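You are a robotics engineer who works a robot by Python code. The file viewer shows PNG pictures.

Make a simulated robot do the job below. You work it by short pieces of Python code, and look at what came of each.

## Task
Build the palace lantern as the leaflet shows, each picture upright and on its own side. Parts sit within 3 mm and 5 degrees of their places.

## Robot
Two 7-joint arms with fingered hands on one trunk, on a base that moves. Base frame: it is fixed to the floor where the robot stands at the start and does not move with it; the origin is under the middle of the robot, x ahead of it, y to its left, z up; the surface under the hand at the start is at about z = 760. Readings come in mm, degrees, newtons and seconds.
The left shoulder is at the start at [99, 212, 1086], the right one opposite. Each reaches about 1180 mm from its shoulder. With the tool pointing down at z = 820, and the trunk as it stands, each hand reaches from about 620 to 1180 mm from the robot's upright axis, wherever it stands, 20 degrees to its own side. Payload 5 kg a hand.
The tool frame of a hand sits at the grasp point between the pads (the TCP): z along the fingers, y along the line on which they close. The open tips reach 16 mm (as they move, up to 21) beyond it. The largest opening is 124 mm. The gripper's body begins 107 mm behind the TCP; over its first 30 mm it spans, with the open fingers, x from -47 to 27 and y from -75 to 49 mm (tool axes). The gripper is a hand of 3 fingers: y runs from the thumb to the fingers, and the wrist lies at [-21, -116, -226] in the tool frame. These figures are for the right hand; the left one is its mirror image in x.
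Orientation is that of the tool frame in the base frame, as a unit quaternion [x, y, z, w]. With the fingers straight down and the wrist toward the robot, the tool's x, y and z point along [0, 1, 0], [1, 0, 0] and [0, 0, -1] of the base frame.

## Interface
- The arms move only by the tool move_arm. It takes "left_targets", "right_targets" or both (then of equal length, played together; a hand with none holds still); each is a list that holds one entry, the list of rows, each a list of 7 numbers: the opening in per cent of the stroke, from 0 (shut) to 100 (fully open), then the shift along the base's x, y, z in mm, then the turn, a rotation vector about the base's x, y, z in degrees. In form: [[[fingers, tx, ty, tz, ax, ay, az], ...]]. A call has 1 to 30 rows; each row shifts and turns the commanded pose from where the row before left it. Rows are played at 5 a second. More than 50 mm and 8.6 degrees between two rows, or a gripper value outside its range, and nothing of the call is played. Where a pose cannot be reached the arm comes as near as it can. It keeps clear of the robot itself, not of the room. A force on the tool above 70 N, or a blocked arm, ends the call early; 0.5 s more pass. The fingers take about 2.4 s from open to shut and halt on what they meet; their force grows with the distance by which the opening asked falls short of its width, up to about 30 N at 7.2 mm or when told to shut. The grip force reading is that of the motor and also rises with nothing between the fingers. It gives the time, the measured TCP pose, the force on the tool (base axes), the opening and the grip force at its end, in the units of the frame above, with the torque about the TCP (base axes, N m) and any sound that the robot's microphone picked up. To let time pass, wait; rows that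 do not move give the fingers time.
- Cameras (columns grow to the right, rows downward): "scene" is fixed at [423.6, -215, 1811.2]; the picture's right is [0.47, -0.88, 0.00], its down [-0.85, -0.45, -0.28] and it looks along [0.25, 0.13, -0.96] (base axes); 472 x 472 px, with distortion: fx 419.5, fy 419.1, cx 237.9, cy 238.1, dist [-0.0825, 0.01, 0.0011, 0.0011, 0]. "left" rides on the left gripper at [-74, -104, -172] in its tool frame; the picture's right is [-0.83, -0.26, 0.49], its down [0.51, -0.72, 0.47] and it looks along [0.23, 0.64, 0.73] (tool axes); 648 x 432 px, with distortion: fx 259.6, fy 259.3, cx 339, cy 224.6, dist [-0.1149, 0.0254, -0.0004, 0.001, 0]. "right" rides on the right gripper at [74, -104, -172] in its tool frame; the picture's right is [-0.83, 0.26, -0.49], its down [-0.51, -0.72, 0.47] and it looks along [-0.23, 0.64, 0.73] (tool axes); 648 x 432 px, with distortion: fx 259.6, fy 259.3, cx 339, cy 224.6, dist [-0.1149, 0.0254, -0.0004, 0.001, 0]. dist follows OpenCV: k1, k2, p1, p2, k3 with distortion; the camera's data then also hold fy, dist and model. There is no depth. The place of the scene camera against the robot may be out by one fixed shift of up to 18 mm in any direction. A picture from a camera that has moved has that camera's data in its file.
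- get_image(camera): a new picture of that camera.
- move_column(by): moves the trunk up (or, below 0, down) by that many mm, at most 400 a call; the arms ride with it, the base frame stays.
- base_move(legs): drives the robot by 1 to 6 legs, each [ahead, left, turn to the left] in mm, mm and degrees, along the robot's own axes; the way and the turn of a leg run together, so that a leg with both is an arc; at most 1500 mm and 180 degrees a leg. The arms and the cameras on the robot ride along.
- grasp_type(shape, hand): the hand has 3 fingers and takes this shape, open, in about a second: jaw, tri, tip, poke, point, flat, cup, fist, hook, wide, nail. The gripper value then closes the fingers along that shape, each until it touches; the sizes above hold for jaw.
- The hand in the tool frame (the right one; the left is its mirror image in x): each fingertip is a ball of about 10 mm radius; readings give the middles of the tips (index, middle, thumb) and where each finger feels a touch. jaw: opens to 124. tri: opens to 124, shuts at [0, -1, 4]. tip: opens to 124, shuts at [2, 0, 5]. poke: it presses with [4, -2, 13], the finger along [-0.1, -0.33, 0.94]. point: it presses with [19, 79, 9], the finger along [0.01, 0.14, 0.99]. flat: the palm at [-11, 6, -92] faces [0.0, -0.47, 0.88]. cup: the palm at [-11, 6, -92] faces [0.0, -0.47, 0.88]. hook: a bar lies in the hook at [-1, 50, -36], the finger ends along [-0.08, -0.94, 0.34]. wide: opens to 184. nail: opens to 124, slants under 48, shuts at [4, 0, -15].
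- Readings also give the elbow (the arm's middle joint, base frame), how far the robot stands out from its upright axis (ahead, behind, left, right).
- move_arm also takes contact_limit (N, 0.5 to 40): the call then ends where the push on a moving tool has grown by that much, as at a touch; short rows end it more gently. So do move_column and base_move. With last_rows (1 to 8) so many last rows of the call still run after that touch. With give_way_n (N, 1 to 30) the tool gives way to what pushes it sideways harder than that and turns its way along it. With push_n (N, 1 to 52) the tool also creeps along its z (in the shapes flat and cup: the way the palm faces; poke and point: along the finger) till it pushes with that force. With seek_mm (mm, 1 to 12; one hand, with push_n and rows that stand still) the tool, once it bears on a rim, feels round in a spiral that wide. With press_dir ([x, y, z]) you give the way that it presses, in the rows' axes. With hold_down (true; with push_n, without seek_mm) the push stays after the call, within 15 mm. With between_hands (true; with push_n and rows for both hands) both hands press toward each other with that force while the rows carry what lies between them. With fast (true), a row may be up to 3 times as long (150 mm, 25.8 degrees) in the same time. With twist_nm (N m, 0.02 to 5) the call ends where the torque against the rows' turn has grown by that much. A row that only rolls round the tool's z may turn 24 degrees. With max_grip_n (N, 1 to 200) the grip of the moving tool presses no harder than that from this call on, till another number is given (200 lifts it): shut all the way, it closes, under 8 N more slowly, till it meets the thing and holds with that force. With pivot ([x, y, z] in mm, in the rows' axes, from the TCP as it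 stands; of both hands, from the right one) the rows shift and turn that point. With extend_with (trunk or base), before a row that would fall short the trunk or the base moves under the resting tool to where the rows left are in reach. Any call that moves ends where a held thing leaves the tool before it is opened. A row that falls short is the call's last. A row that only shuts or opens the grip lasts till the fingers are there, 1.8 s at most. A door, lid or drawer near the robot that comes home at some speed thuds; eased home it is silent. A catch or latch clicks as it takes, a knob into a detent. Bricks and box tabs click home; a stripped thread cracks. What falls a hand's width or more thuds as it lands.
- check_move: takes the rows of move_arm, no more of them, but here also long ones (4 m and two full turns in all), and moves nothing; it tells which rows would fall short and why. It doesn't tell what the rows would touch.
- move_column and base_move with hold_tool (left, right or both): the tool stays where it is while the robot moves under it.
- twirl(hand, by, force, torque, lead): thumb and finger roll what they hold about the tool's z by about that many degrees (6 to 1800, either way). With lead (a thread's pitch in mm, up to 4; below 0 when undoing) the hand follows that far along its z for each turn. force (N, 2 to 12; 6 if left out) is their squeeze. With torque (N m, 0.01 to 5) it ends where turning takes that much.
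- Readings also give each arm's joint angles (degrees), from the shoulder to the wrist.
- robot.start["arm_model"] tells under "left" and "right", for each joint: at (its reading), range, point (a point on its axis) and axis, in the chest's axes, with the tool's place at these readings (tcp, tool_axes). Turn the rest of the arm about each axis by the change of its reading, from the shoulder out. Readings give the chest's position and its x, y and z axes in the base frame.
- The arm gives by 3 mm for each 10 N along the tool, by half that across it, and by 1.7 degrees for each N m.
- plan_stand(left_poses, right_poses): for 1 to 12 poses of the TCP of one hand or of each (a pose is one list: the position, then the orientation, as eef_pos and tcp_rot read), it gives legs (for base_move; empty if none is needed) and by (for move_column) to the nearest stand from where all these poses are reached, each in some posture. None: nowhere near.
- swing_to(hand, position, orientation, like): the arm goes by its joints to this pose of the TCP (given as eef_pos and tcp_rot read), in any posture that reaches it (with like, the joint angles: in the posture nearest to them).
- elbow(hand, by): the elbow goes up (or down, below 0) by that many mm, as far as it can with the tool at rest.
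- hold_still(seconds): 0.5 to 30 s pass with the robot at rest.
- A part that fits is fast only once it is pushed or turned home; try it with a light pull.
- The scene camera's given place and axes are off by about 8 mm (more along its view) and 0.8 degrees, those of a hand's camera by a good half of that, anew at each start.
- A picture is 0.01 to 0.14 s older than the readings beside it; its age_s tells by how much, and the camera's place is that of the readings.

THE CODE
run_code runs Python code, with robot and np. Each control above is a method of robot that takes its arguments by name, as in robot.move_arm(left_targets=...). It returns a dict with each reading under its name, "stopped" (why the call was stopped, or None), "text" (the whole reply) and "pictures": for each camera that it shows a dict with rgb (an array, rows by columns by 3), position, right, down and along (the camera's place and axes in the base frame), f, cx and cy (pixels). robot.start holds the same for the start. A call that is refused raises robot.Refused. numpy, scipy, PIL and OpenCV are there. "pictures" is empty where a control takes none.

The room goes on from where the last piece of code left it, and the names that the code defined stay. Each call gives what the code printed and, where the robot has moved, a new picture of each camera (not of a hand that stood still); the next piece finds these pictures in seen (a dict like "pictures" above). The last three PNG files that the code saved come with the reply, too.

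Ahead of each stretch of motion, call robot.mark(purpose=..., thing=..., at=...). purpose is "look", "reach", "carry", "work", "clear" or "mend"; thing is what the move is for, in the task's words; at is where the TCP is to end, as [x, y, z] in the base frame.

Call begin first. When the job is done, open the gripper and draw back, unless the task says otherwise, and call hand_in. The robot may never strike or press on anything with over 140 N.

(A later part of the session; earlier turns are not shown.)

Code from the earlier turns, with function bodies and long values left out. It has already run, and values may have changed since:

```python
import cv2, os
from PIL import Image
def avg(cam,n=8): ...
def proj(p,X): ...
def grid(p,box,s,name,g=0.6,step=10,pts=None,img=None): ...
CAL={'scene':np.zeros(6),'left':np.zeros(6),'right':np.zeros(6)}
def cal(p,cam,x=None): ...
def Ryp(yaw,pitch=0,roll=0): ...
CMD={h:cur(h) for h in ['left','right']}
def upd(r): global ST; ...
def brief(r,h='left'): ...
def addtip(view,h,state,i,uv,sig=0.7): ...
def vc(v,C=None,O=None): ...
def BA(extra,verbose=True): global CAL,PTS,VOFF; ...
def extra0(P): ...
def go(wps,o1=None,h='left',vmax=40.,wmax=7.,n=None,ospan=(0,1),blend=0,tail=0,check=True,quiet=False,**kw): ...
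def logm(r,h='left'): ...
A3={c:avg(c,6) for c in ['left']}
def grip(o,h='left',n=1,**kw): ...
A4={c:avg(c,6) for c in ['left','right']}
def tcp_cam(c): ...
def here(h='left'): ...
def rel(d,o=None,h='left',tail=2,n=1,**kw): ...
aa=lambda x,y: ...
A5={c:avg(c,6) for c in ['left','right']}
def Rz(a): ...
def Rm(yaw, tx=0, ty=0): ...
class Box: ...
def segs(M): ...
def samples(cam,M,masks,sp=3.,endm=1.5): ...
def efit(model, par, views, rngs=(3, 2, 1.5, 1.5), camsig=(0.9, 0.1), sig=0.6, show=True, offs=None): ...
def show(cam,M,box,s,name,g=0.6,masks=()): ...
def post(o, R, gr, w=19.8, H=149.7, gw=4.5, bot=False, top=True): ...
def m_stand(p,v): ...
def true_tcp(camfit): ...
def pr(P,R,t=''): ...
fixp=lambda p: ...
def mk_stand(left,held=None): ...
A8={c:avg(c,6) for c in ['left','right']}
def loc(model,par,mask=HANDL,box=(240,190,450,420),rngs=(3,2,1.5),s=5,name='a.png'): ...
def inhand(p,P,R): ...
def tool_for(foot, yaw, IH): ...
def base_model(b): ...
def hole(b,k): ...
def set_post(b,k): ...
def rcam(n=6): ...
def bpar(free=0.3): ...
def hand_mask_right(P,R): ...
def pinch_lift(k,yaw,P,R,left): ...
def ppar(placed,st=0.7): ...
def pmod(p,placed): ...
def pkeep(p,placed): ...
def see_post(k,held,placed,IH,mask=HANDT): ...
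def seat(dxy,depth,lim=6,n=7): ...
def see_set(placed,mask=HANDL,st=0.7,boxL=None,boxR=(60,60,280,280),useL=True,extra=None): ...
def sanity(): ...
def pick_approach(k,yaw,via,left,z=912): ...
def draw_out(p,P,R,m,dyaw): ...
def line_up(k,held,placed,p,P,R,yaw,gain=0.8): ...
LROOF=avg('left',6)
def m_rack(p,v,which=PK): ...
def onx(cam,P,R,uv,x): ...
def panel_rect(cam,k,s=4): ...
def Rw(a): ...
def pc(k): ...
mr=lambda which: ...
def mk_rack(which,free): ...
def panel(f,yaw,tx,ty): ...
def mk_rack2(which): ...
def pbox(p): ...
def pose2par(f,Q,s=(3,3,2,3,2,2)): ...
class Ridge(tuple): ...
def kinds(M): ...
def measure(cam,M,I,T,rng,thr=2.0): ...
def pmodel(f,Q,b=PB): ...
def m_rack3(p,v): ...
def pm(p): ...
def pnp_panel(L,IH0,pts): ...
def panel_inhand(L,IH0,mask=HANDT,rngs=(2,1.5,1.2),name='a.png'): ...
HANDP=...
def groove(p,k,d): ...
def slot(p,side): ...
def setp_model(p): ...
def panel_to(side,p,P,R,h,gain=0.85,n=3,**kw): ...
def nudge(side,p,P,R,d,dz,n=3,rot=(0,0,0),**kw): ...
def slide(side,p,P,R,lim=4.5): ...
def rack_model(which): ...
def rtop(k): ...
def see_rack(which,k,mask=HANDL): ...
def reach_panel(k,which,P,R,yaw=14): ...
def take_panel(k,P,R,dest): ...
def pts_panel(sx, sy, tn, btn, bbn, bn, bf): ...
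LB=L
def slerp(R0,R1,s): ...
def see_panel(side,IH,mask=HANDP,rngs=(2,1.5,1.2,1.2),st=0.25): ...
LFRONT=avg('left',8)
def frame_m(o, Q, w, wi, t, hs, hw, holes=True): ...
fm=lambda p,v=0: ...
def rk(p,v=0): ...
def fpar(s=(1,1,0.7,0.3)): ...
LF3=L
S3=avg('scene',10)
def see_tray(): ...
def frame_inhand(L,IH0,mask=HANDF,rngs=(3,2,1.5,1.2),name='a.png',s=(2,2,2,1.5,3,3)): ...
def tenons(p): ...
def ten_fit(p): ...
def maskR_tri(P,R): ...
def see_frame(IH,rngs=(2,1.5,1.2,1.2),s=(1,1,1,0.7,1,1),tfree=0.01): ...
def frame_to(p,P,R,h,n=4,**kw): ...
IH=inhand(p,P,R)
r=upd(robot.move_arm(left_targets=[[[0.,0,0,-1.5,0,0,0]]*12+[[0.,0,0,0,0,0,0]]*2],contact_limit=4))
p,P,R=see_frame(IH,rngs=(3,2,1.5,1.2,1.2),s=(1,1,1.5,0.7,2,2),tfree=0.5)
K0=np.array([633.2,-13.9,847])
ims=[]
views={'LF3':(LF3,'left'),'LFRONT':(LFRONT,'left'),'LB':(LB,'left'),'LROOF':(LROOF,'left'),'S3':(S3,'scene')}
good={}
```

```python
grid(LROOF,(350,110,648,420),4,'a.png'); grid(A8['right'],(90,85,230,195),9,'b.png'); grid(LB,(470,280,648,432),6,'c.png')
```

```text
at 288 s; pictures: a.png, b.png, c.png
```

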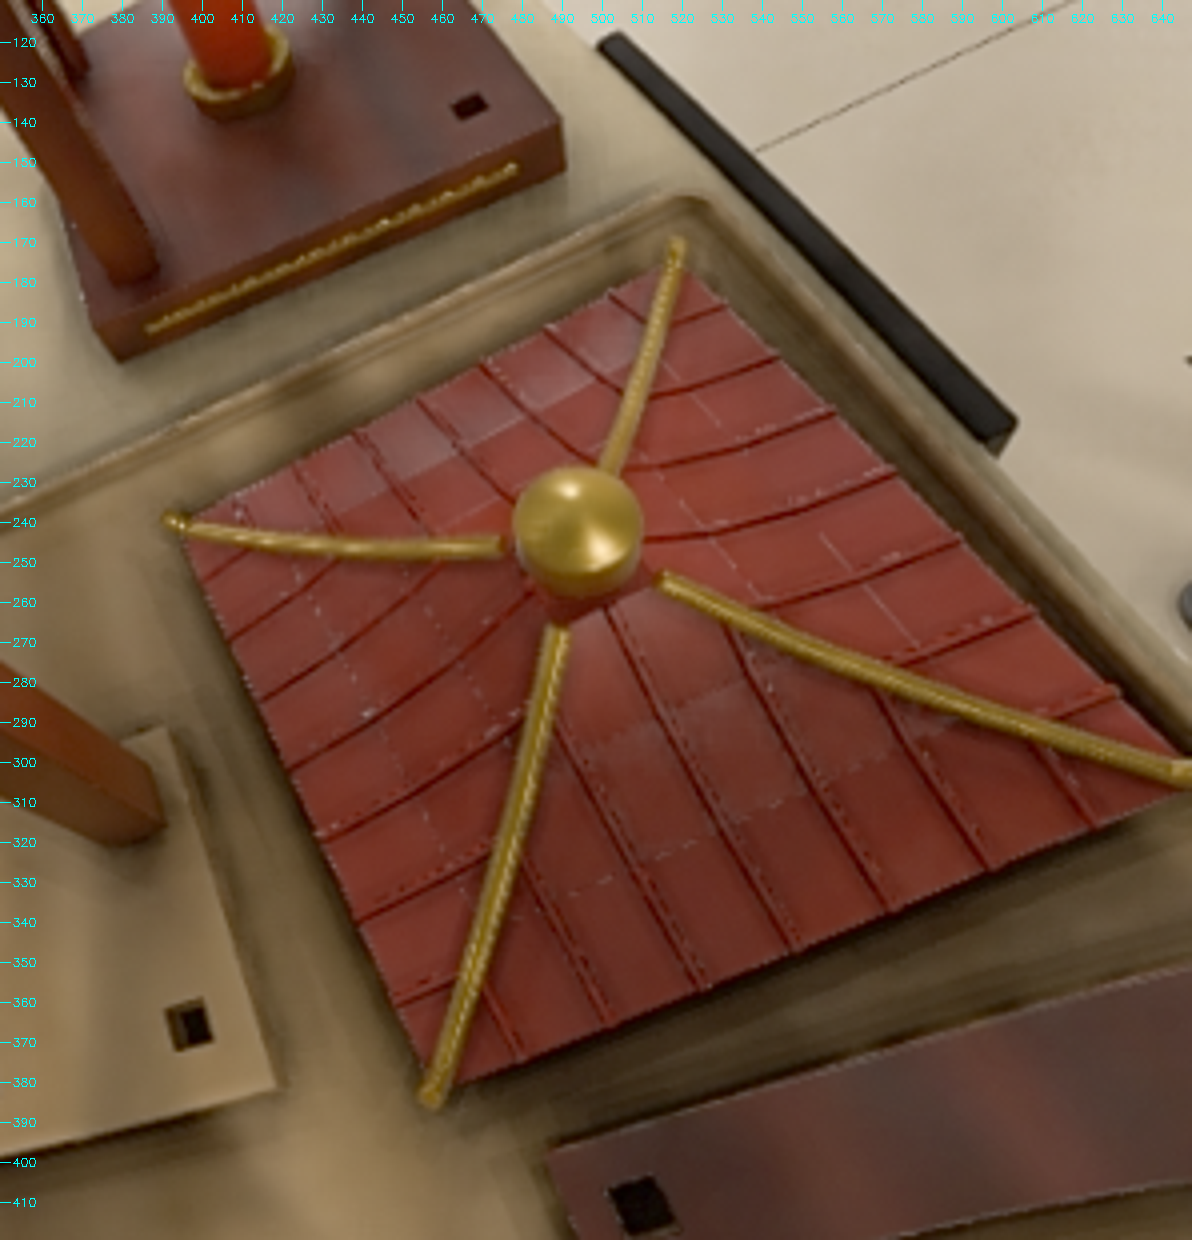

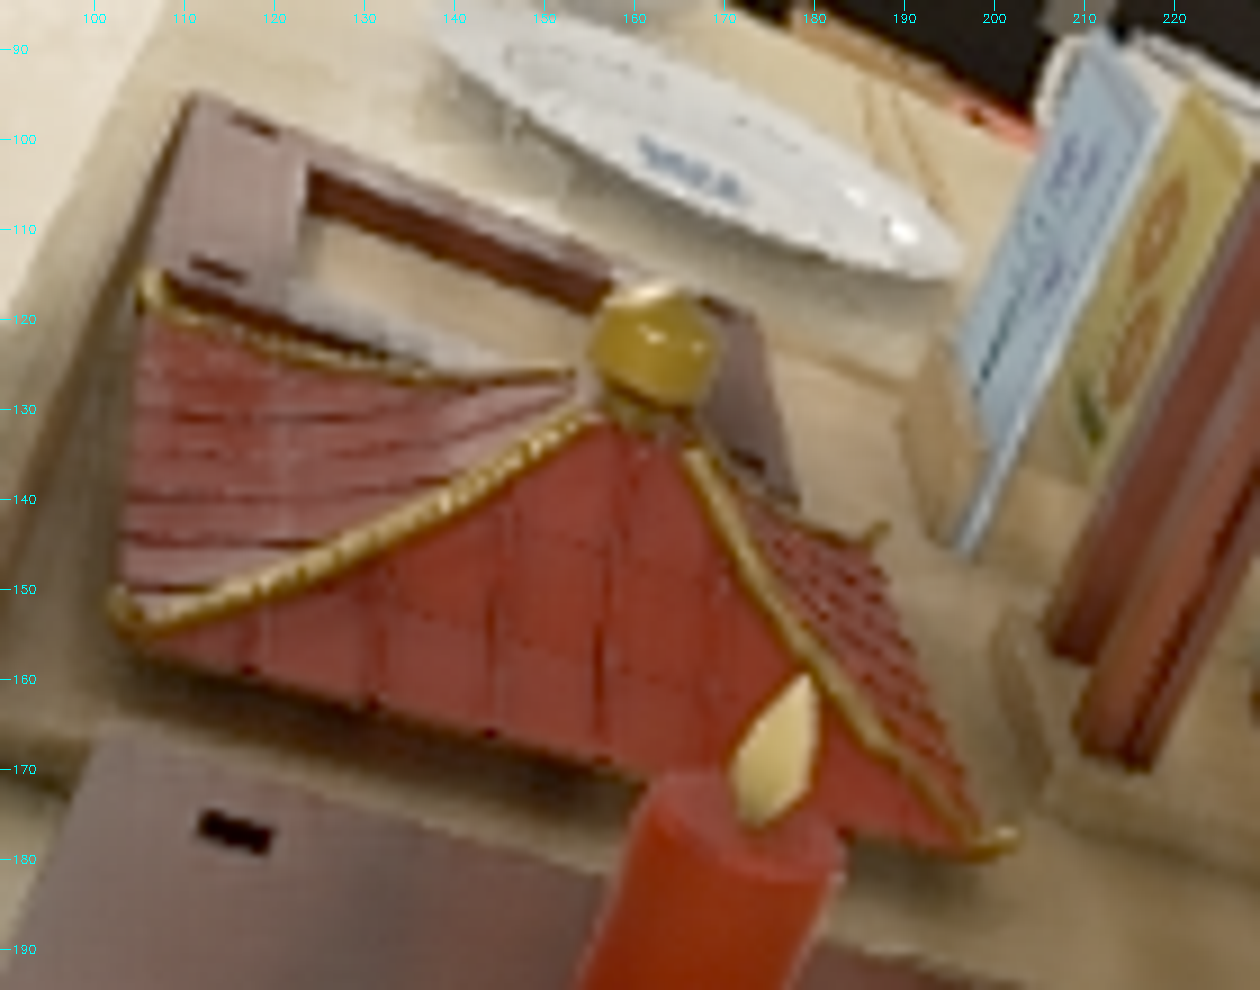

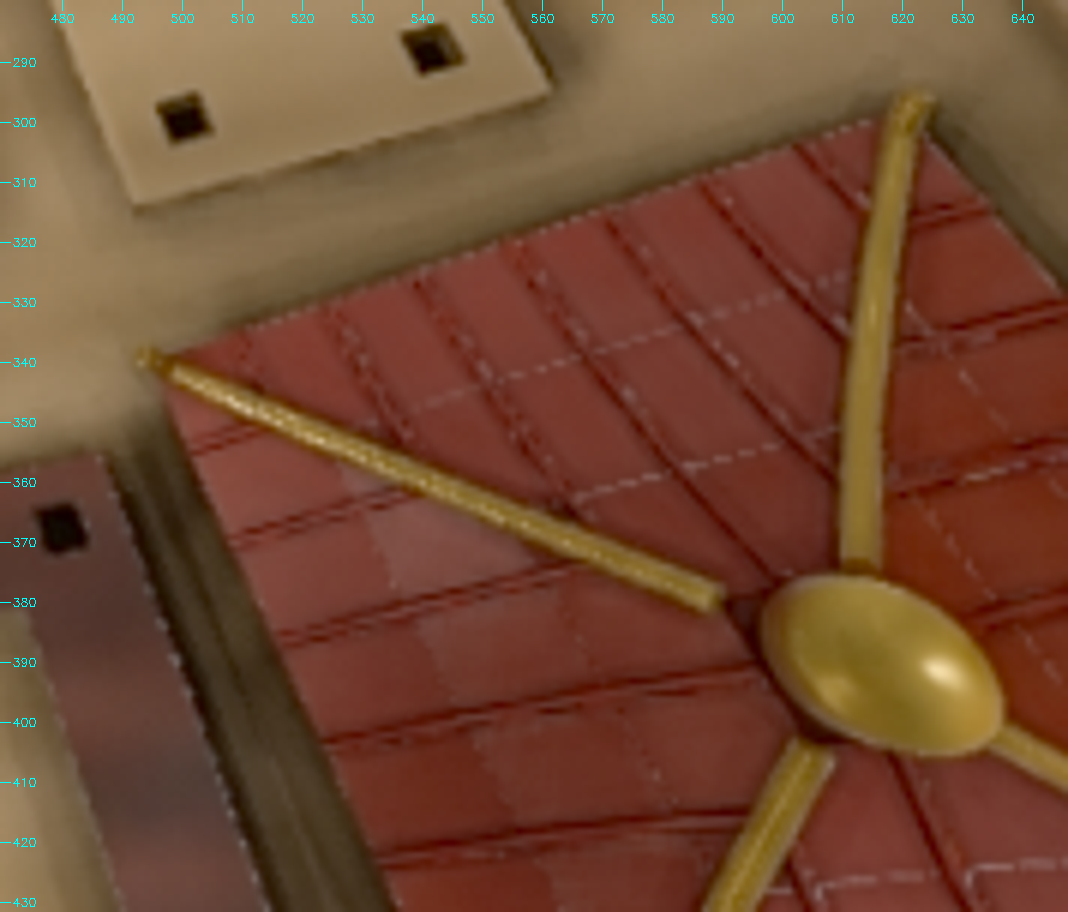

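```python
sq=[(1,1),(1,-1),(-1,-1),(-1,1)]
def roof_m(o,Q,we,m=9):
    o=np.array(o,float); w=we/2; q=[np.array([sx*w,sy*w,0.]) for sx,sy in sq]; M=[]
    for i in range(4):
        a,b=q[i],q[(i+1)%4]; u=(b-a)/we; M.append((o+Q@(a+m*u),o+Q@(b-m*u)))
    for hw,z in [(60,9),(50,16),(38,25),(26,36),(15,48),(11,80)]: M.append(Box(o,Q,[-hw,-hw,0.5],[hw,hw,z],use=False))
    return M
rm=lambda p,v=0: roof_m([p['x'],p['y'],p['z']],Rm(p['yaw'],p['tx'],p['ty']),p['we'])
par=dict(x=(633.2,3),y=(-13.9,3),z=(775,4),yaw=(7.6,1.5),tx=(0,.01),ty=(0,.01),we=(166,6))
mF=[HANDP,np.array([[130,300],[222,300],[222,400],[130,420]])]
mR=[np.array([[150,158],[186,158],[186,200],[150,200]]),np.array([[100,90],[200,90],[200,150],[100,125]])]
V={'RF':('left',LROOF,[]),'B':('left',LB,[]),'F3':('left',LF3,[]),'F':('left',LFRONT,mF),'R':('right',A8['right'],mR),'S':('scene',S3,[])}
pr_,C,O=efit(rm,par,V,rngs=(6,4,3,2,1.5,1.2),camsig=(1.1,0.1))
RF0={k:float(pr_[k]) for k in ['x','y','z','yaw','we']}; CR=C
show(C['RF'],rm(pr_),(350,110,648,420),3.5,'a.png'); show(C['F3'],rm(pr_),(400,70,648,432),3,'b.png'); 
a=show(C['R'],rm(pr_),(90,95,210,195),6,'c.png',masks=mR); b=show(C['F'],rm(pr_),(195,300,315,400),6,'c.png',masks=mF); Image.fromarray(np.hstack([a,b])).save('c.png')
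```

```text
{'x': ((634.53), (0.57)), 'y': ((-14.04), (0.6)), 'z': ((775.62), (0.81)), 'yaw': ((8.14), (0.07)), 'we': ((176.53), (0.34))}
  RF 205 med|e| 0.13 off [ 0.06  1.33  1.92 -0.01 -0.07  0.02]
  B 91 med|e| 0.11 off [ 1.11  0.69  1.33 -0.02 -0.04  0.01]
  F3 191 med|e| 0.16 off [-2.48  0.77 -4.53  0.03  0.04  0.07]
  F 34 med|e| 0.07 off [ 0.32 -0.21  0.18  0.01  0.02 -0.01]
  R 37 med|e| 0.16 off [ 0.64  0.65  0.42 -0.04  0.07 -0.02]
  S 81 med|e| 0.11 off [ 0.28 -0.32 -0.05  0.06  0.04 -0.01]
at 288 s; pictures: a.png, b.png, c.png
```

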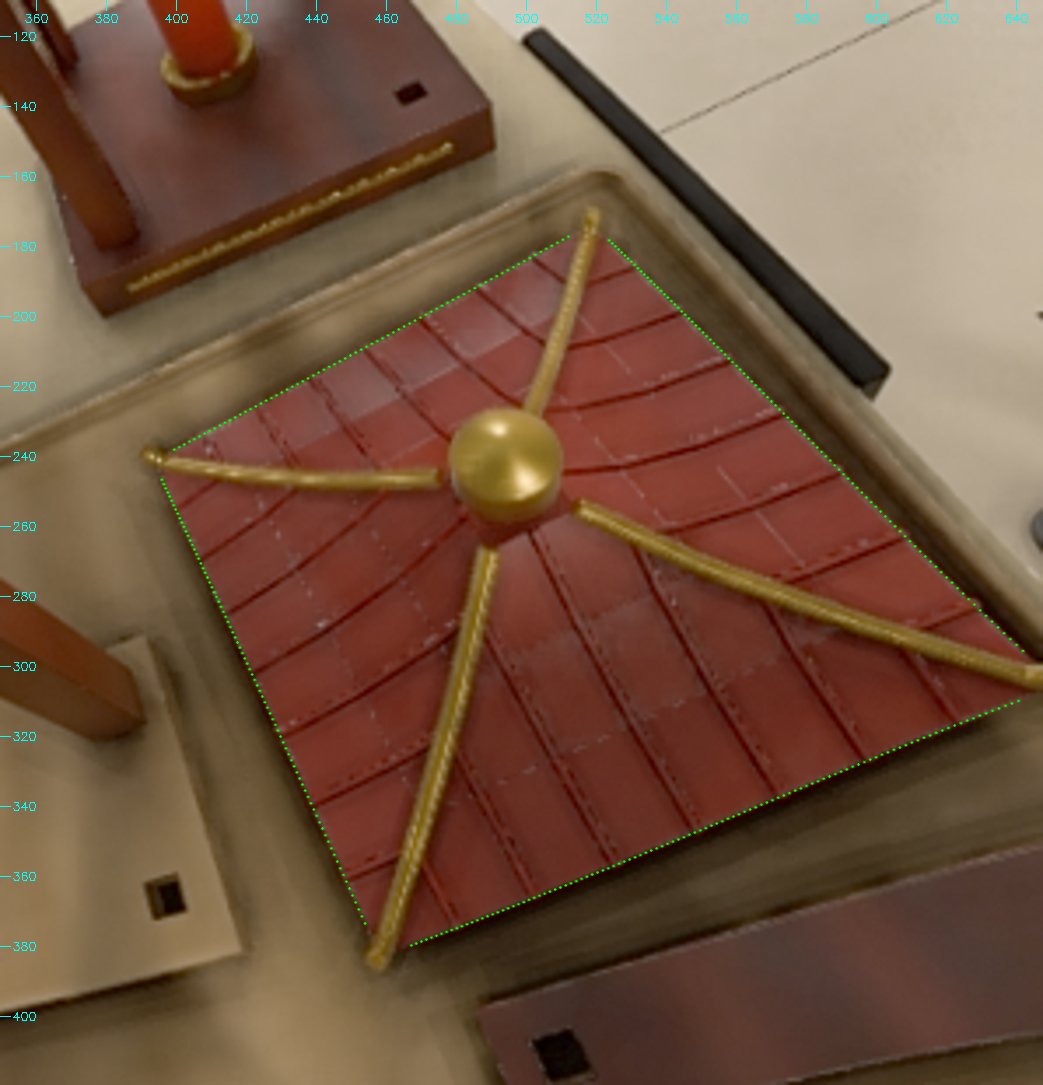

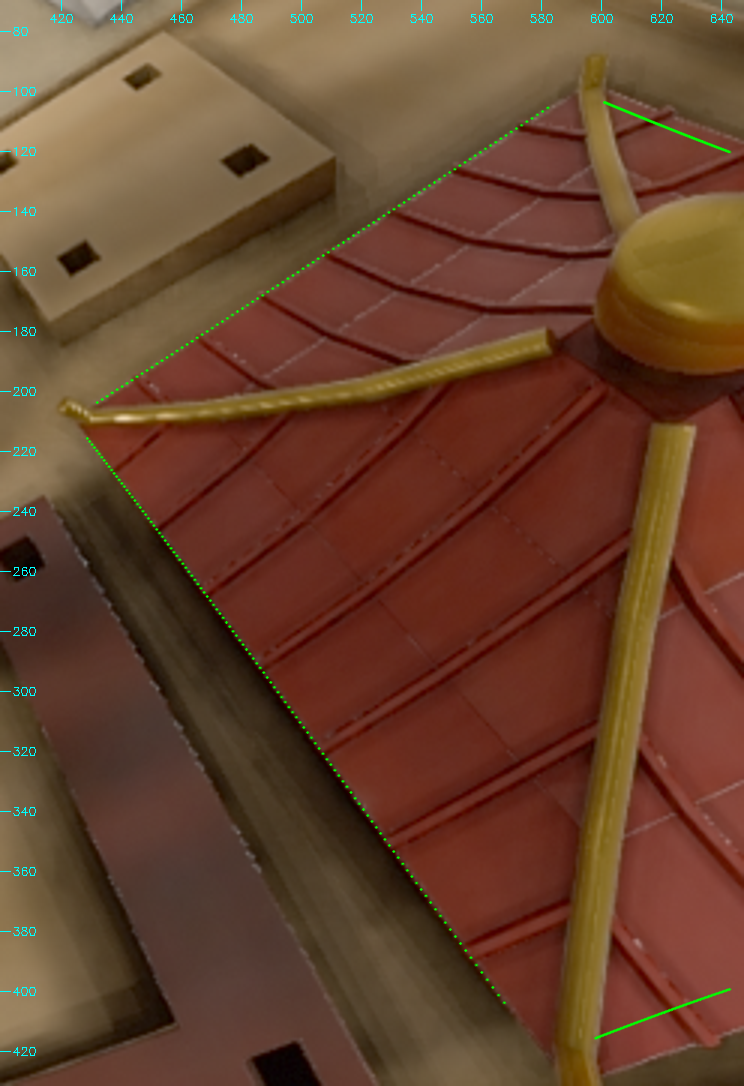

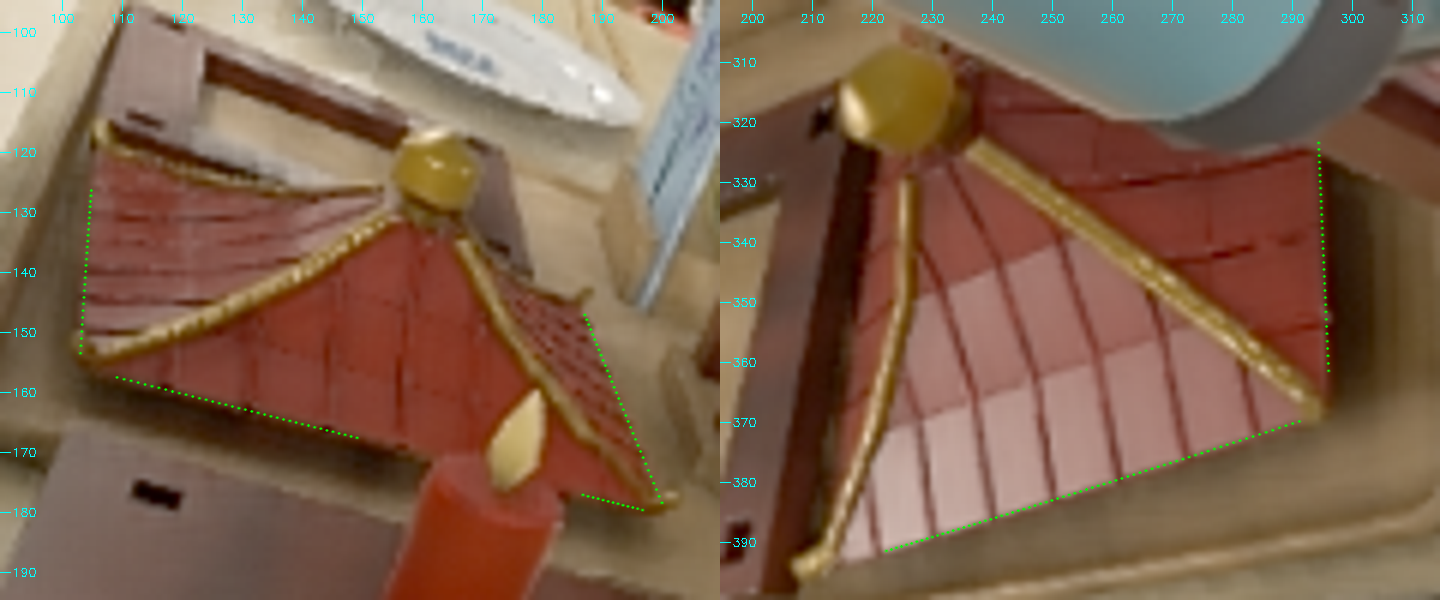

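```python
par=dict(x=(633.5,3),y=(-14,3),z=(775,4),yaw=(8,1.5),tx=(0,.01),ty=(0,.01),we=(176,4))
V2={k:v for k,v in V.items() if k!='F3'}
pr_,C,O=efit(rm,par,V2,rngs=(3,2,1.5,1.2),camsig=(1.1,0.1))
RF0={k:float(pr_[k]) for k in ['x','y','z','yaw','we']}; CR=C
c3=cal(LF3,'left',CAL['left']+np.array([-0.55,0.19,-0.76,0.12,-0.03,-0.11]))
def lathe(o,Q,prof,n=24):
    M=[]
    for r_,z in prof:
        q=[o+Q@np.array([r_*np.cos(a),r_*np.sin(a),z]) for a in np.linspace(0,2*np.pi,n+1)]; M+=[(q[i],q[i+1]) for i in range(n)]
    return M
def dots(cam,X,box,s):
    a=grid(cam,box,s,'t.png')
    for u,v in (proj(cam,X)-np.array(box[:2])+0.5)*s-0.5: cv2.circle(a,(int(round(u*16)),int(round(v*16))),14,(0,255,0),-1,cv2.LINE_AA,4)
    return a
o=np.array([RF0['x'],RF0['y'],RF0['z']]); Q=Rz(RF0['yaw'])
E=segs(rm(pr_)); X=np.vstack([a+np.linspace(0,1,60)[:,None]*(b-a) for a,b in E])
Image.fromarray(dots(c3,X,(400,70,648,432),3)).save('b.png')
def knobviews(prof,top):
    X=np.vstack([[o+Q@np.array([r_*np.cos(a),r_*np.sin(a),z]) for a in np.linspace(0,2*np.pi,40)] for r_,z in prof]+[[o+Q@np.array([sx*top[0],sy*top[0],top[1]]) for sx,sy in sq]])
    ims=[dots(CR['R'],X,(146,108,178,140),15),dots(CR['F'],X,(208,302,240,334),15),dots(CR['RF'],X,(464,214,524,274),8),dots(c3,X,(552,124,648,220),5)]
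    Image.fromarray(np.vstack([np.hstack(ims[:2]),np.hstack(ims[2:])])).save('a.png')
knobviews([(15,60),(15,72),(0.1,83)],(14,51))
```

```text
{'x': ((633.44), (0.65)), 'y': ((-14.05), (0.72)), 'z': ((777.41), (0.95)), 'yaw': ((8.12), (0.09)), 'we': ((176.49), (0.36))}
  RF 205 med|e| 0.13 off [ 0.01  0.36  0.48  0.03 -0.03  0.  ]
  B 90 med|e| 0.09 off [ 0.49  0.74  0.15 -0.03  0.01  0.03]
  F 34 med|e| 0.05 off [-0.43  0.18 -0.18 -0.01 -0.02  0.01]
  R 37 med|e| 0.16 off [ 0.57 -0.2  -0.    0.02  0.05  0.02]
  S 81 med|e| 0.11 off [ 0.15 -0.19 -0.28  0.04  0.02 -0.01]
at 288 s; pictures: b.png, t.png, a.png
```

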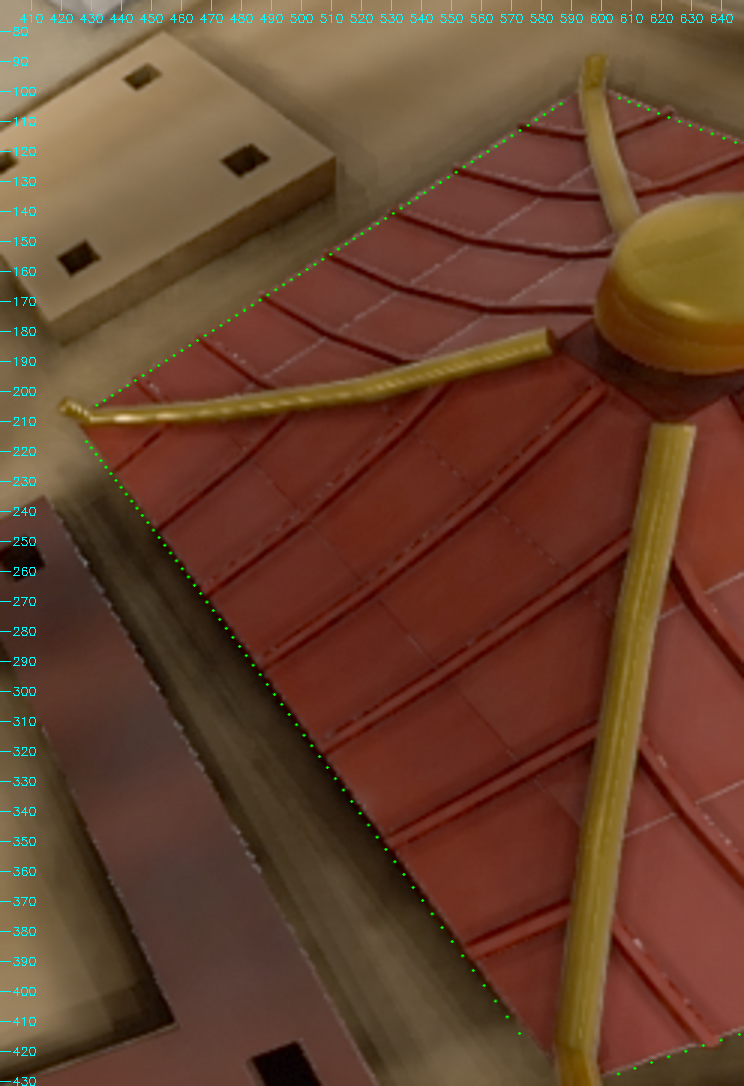

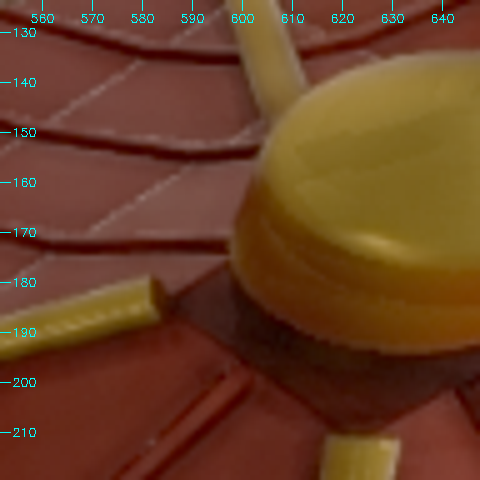

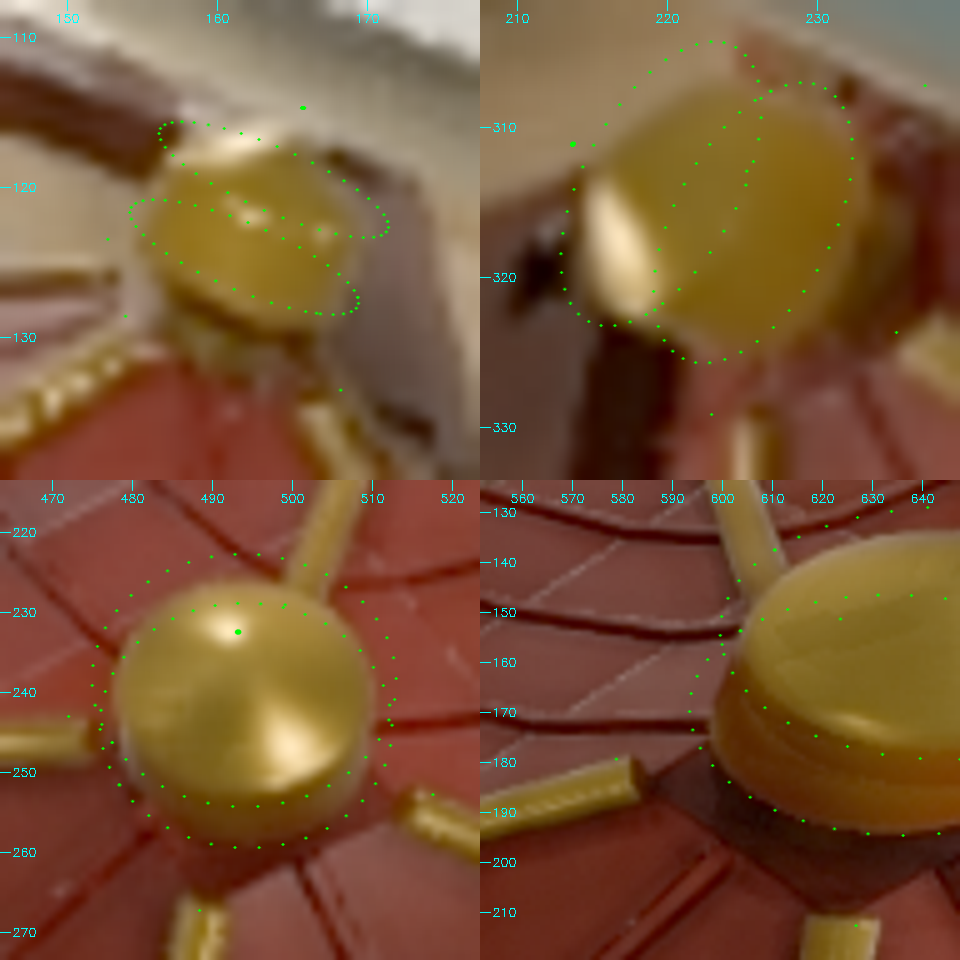

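```python
knobviews([(9,48),(13,56.5),(13,67),(9,73),(0.1,76)],(13,48))
```

```text
at 288 s; pictures: t.png, a.png
```

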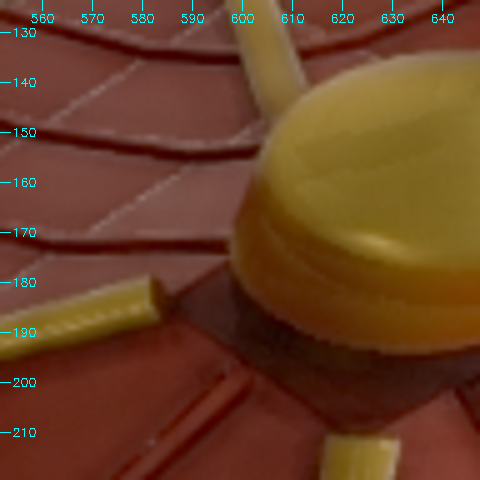

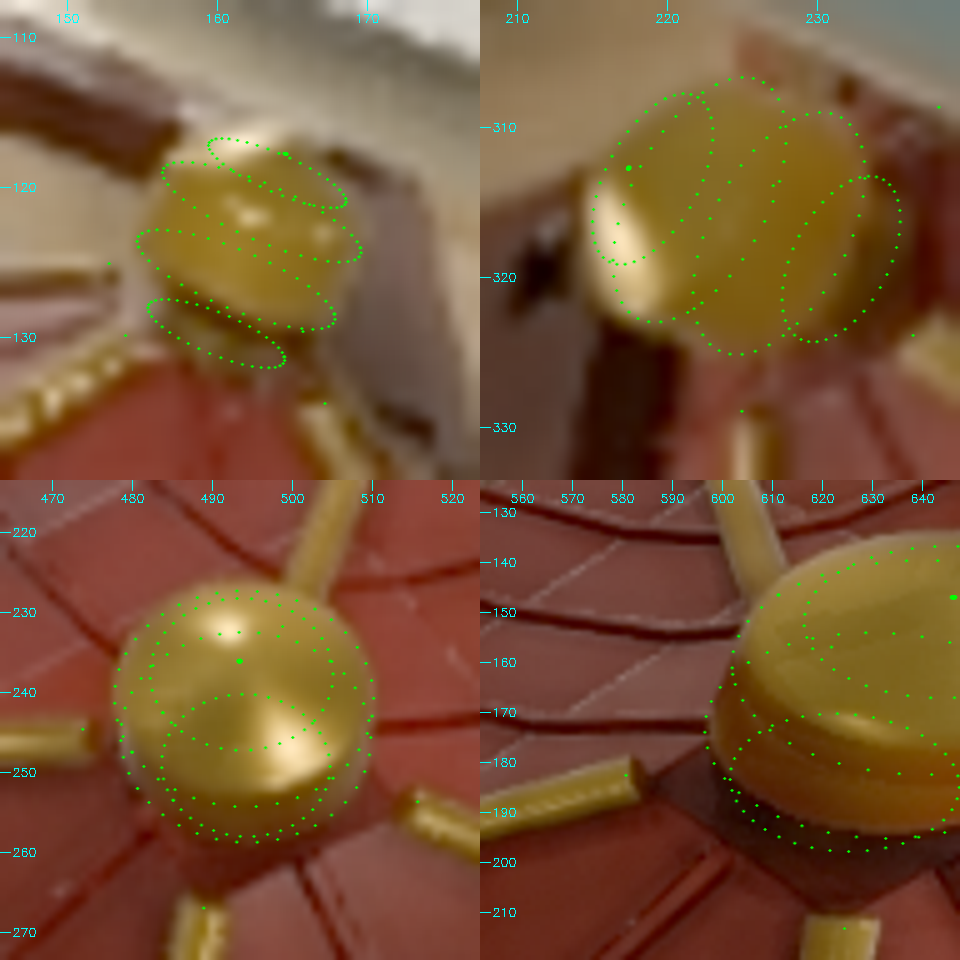

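```python
ims=[grid(A[k],(260,180,400,360),4,'t.png') for A,k in [(A3,'left'),(A4,'left'),(A5,'left')]]
Image.fromarray(np.hstack(ims)).save('a.png')
grid(A5['right'],(100,60,260,250),5,'t.png')
```

```text
at 288 s; pictures: a.png, t.png
```

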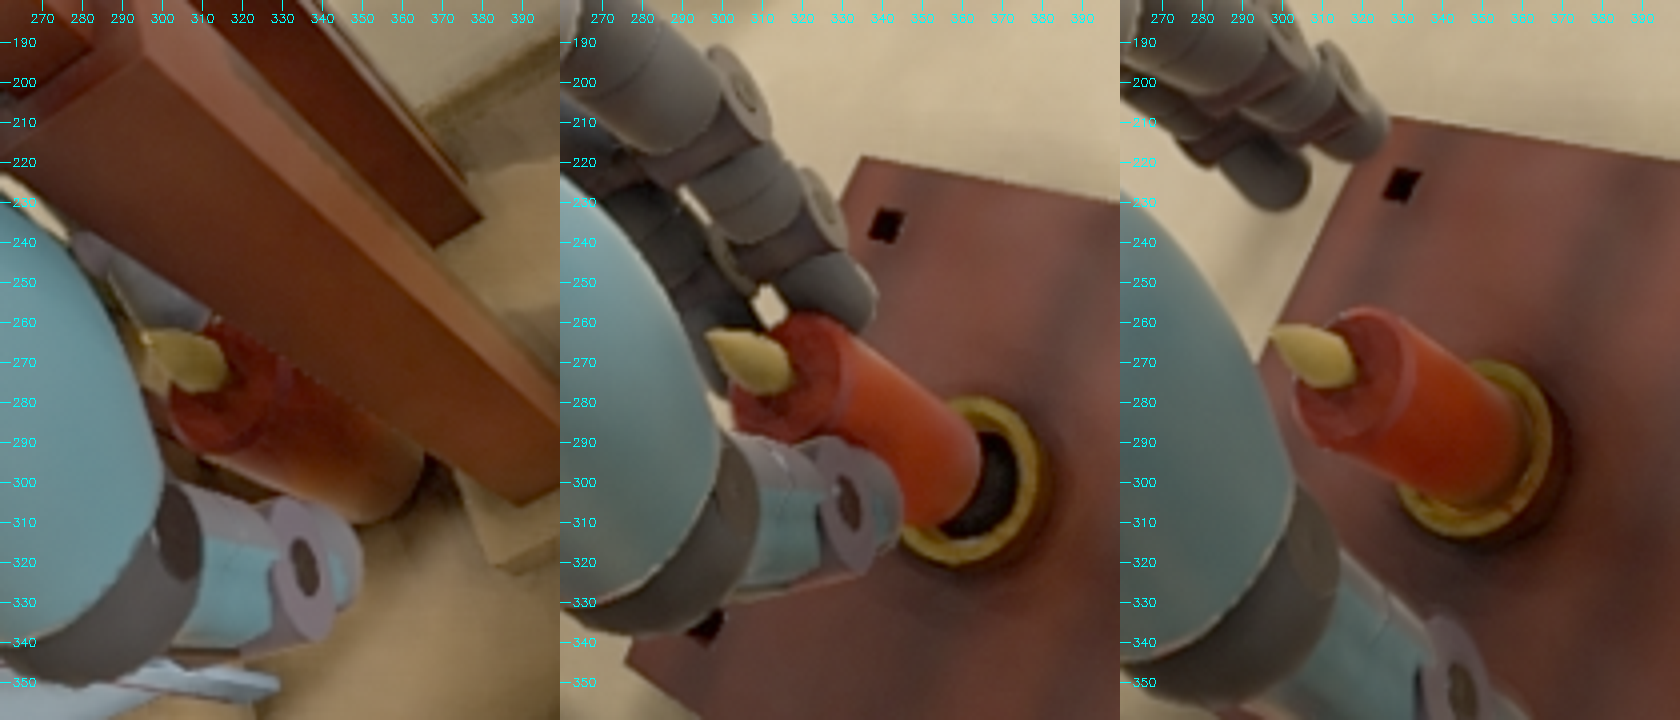

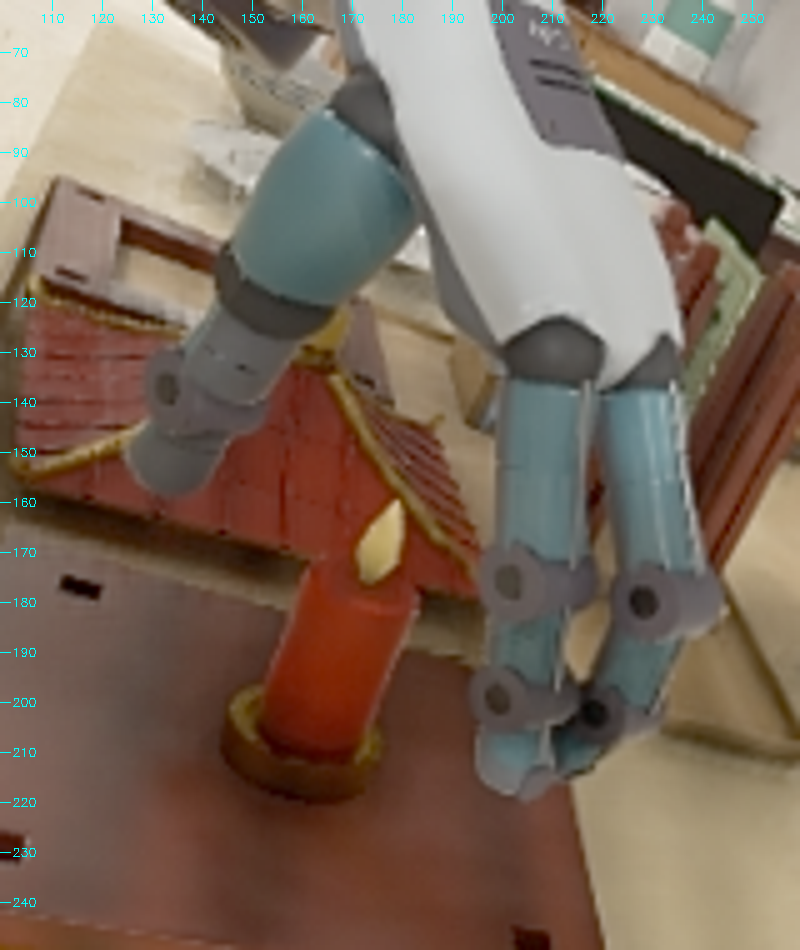

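```python
robot.mark(purpose='clear',thing='top frame',at=(P+[0,0,35]).tolist())
grip(34,n=2)
CMD['left']=(P,R)
go([(P+[0,0,32],R)],vmax=14,quiet=True); print(sanity())
Rg=Ryp(RF0['yaw'],2.0); K=np.array([RF0['x'],RF0['y'],RF0['z']+62.3]); tk=K-Rg.apply([0,1.8,3.8])
robot.mark(purpose='reach',thing='roof',at=tk.tolist())
r=go([(np.array([680,-140,990.]),slerp(R,Rg,0.5)),(tk+[0,-12,90],Rg),(tk+[0,0,60],Rg),(tk+[0,0,36],Rg)],o1=38,vmax=32,blend=0.7,tail=2); print(sanity())
L=avg('left',8); LK=L
HANDK=np.array([[0,210],[110,172],[225,140],[262,145],[275,168],[305,178],[333,210],[342,243],[335,256],[318,268],[300,270],[306,292],[335,297],[353,308],[353,328],[338,343],[305,349],[280,356],[255,347],[185,300],[120,375],[50,410],[0,432]])
def rpar(s=(1,1,0.6,0.3)): return {**{k:(RF0[k],v) for k,v in zip(['x','y','z','yaw'],s)},'tx':(0,.01),'ty':(0,.01),'we':(RF0['we'],.01)}
pq,C,O=efit(rm,rpar(),{'L':('left',L,[HANDK])},rngs=(3,2,1.5),camsig=(1.2,0.12))
P,R=true_tcp(C['L']); pr(P,R,'fit'); K=np.array([pq['x'],pq['y'],pq['z']+62.3]); print('knob in tool',R.inv().apply(K-P))
show(C['L'],rm(pq)+lathe(K,np.eye(3),[(13,-5),(13,4.7)],12),(230,170,530,432),4.5,'a.png',masks=[HANDK])
Rr=rcam(8); grid(Rr,(60,40,300,280),5,'b.png')
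```

```text
left t 289.7 stop: None pos [ 715.6 -265.2  958. ] yaw -0.66 zaxis [-2.35 -0.55] F [0.2, 0.9, -0.1] T [-0.03, 0.0, -0.03] w 43.5 g 0.0
    left_mean force : [0.32, 0.12, 0.14]
    right_mean force : [-0.1, -0.2, -0.22]
    left joints allow a turn about the tool's z of : [180.0, -100.0]
    tips [[-12.2, 30.7, 5.2], [11.5, 31.6, 5.1], [-0.4, -31.9, 3.0]] elbow [565.9, 200.4, 1206.1] J [141.6, 2.9, -94.0, 92.6, 70.5, -85.1, 90.8]
[-0.83  0.51 -0.31]
left t 293.8 stop: None pos [631.6 -14.4 880.9] yaw 8.28 zaxis [2.25 0.33] F [-0.4, 0.1, -0.5] T [0.01, -0.03, 0.0] w 47.4 g 0.1
    left_mean force : [0.55, -0.63, -0.46]
    right_mean force : [-0.05, 0.24, 0.05]
    left joints allow a turn about the tool's z of : [260.0, -70.0]
    tips [[-12.9, 33.4, 4.7], [11.7, 34.0, 4.5], [-0.2, -33.9, 2.9]] elbow [517.8, 424.2, 1179.0] J [140.2, 30.6, -101.4, 128.8, 59.1, -90.8, 107.9]
    cmd [631.53 -14.32 879.44] mount [ -72.17 -101.55 -172.46]
[1.27 0.14 1.47]
{'x': ((634.24), (0.79)), 'y': ((-14.25), (0.8)), 'z': ((777.37), (0.54)), 'yaw': ((8.02), (0.13))}
  L 151 med|e| 0.18 off [-0.19  0.91 -0.75  0.03 -0.02 -0.06]
fit [632.93 -13.69 881.14] yaw 8.25 z [2.27 0.32]
knob in tool [-0.73 -0.45 41.49]
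at 294 s; pictures: scene, left, a.png, b.png
```

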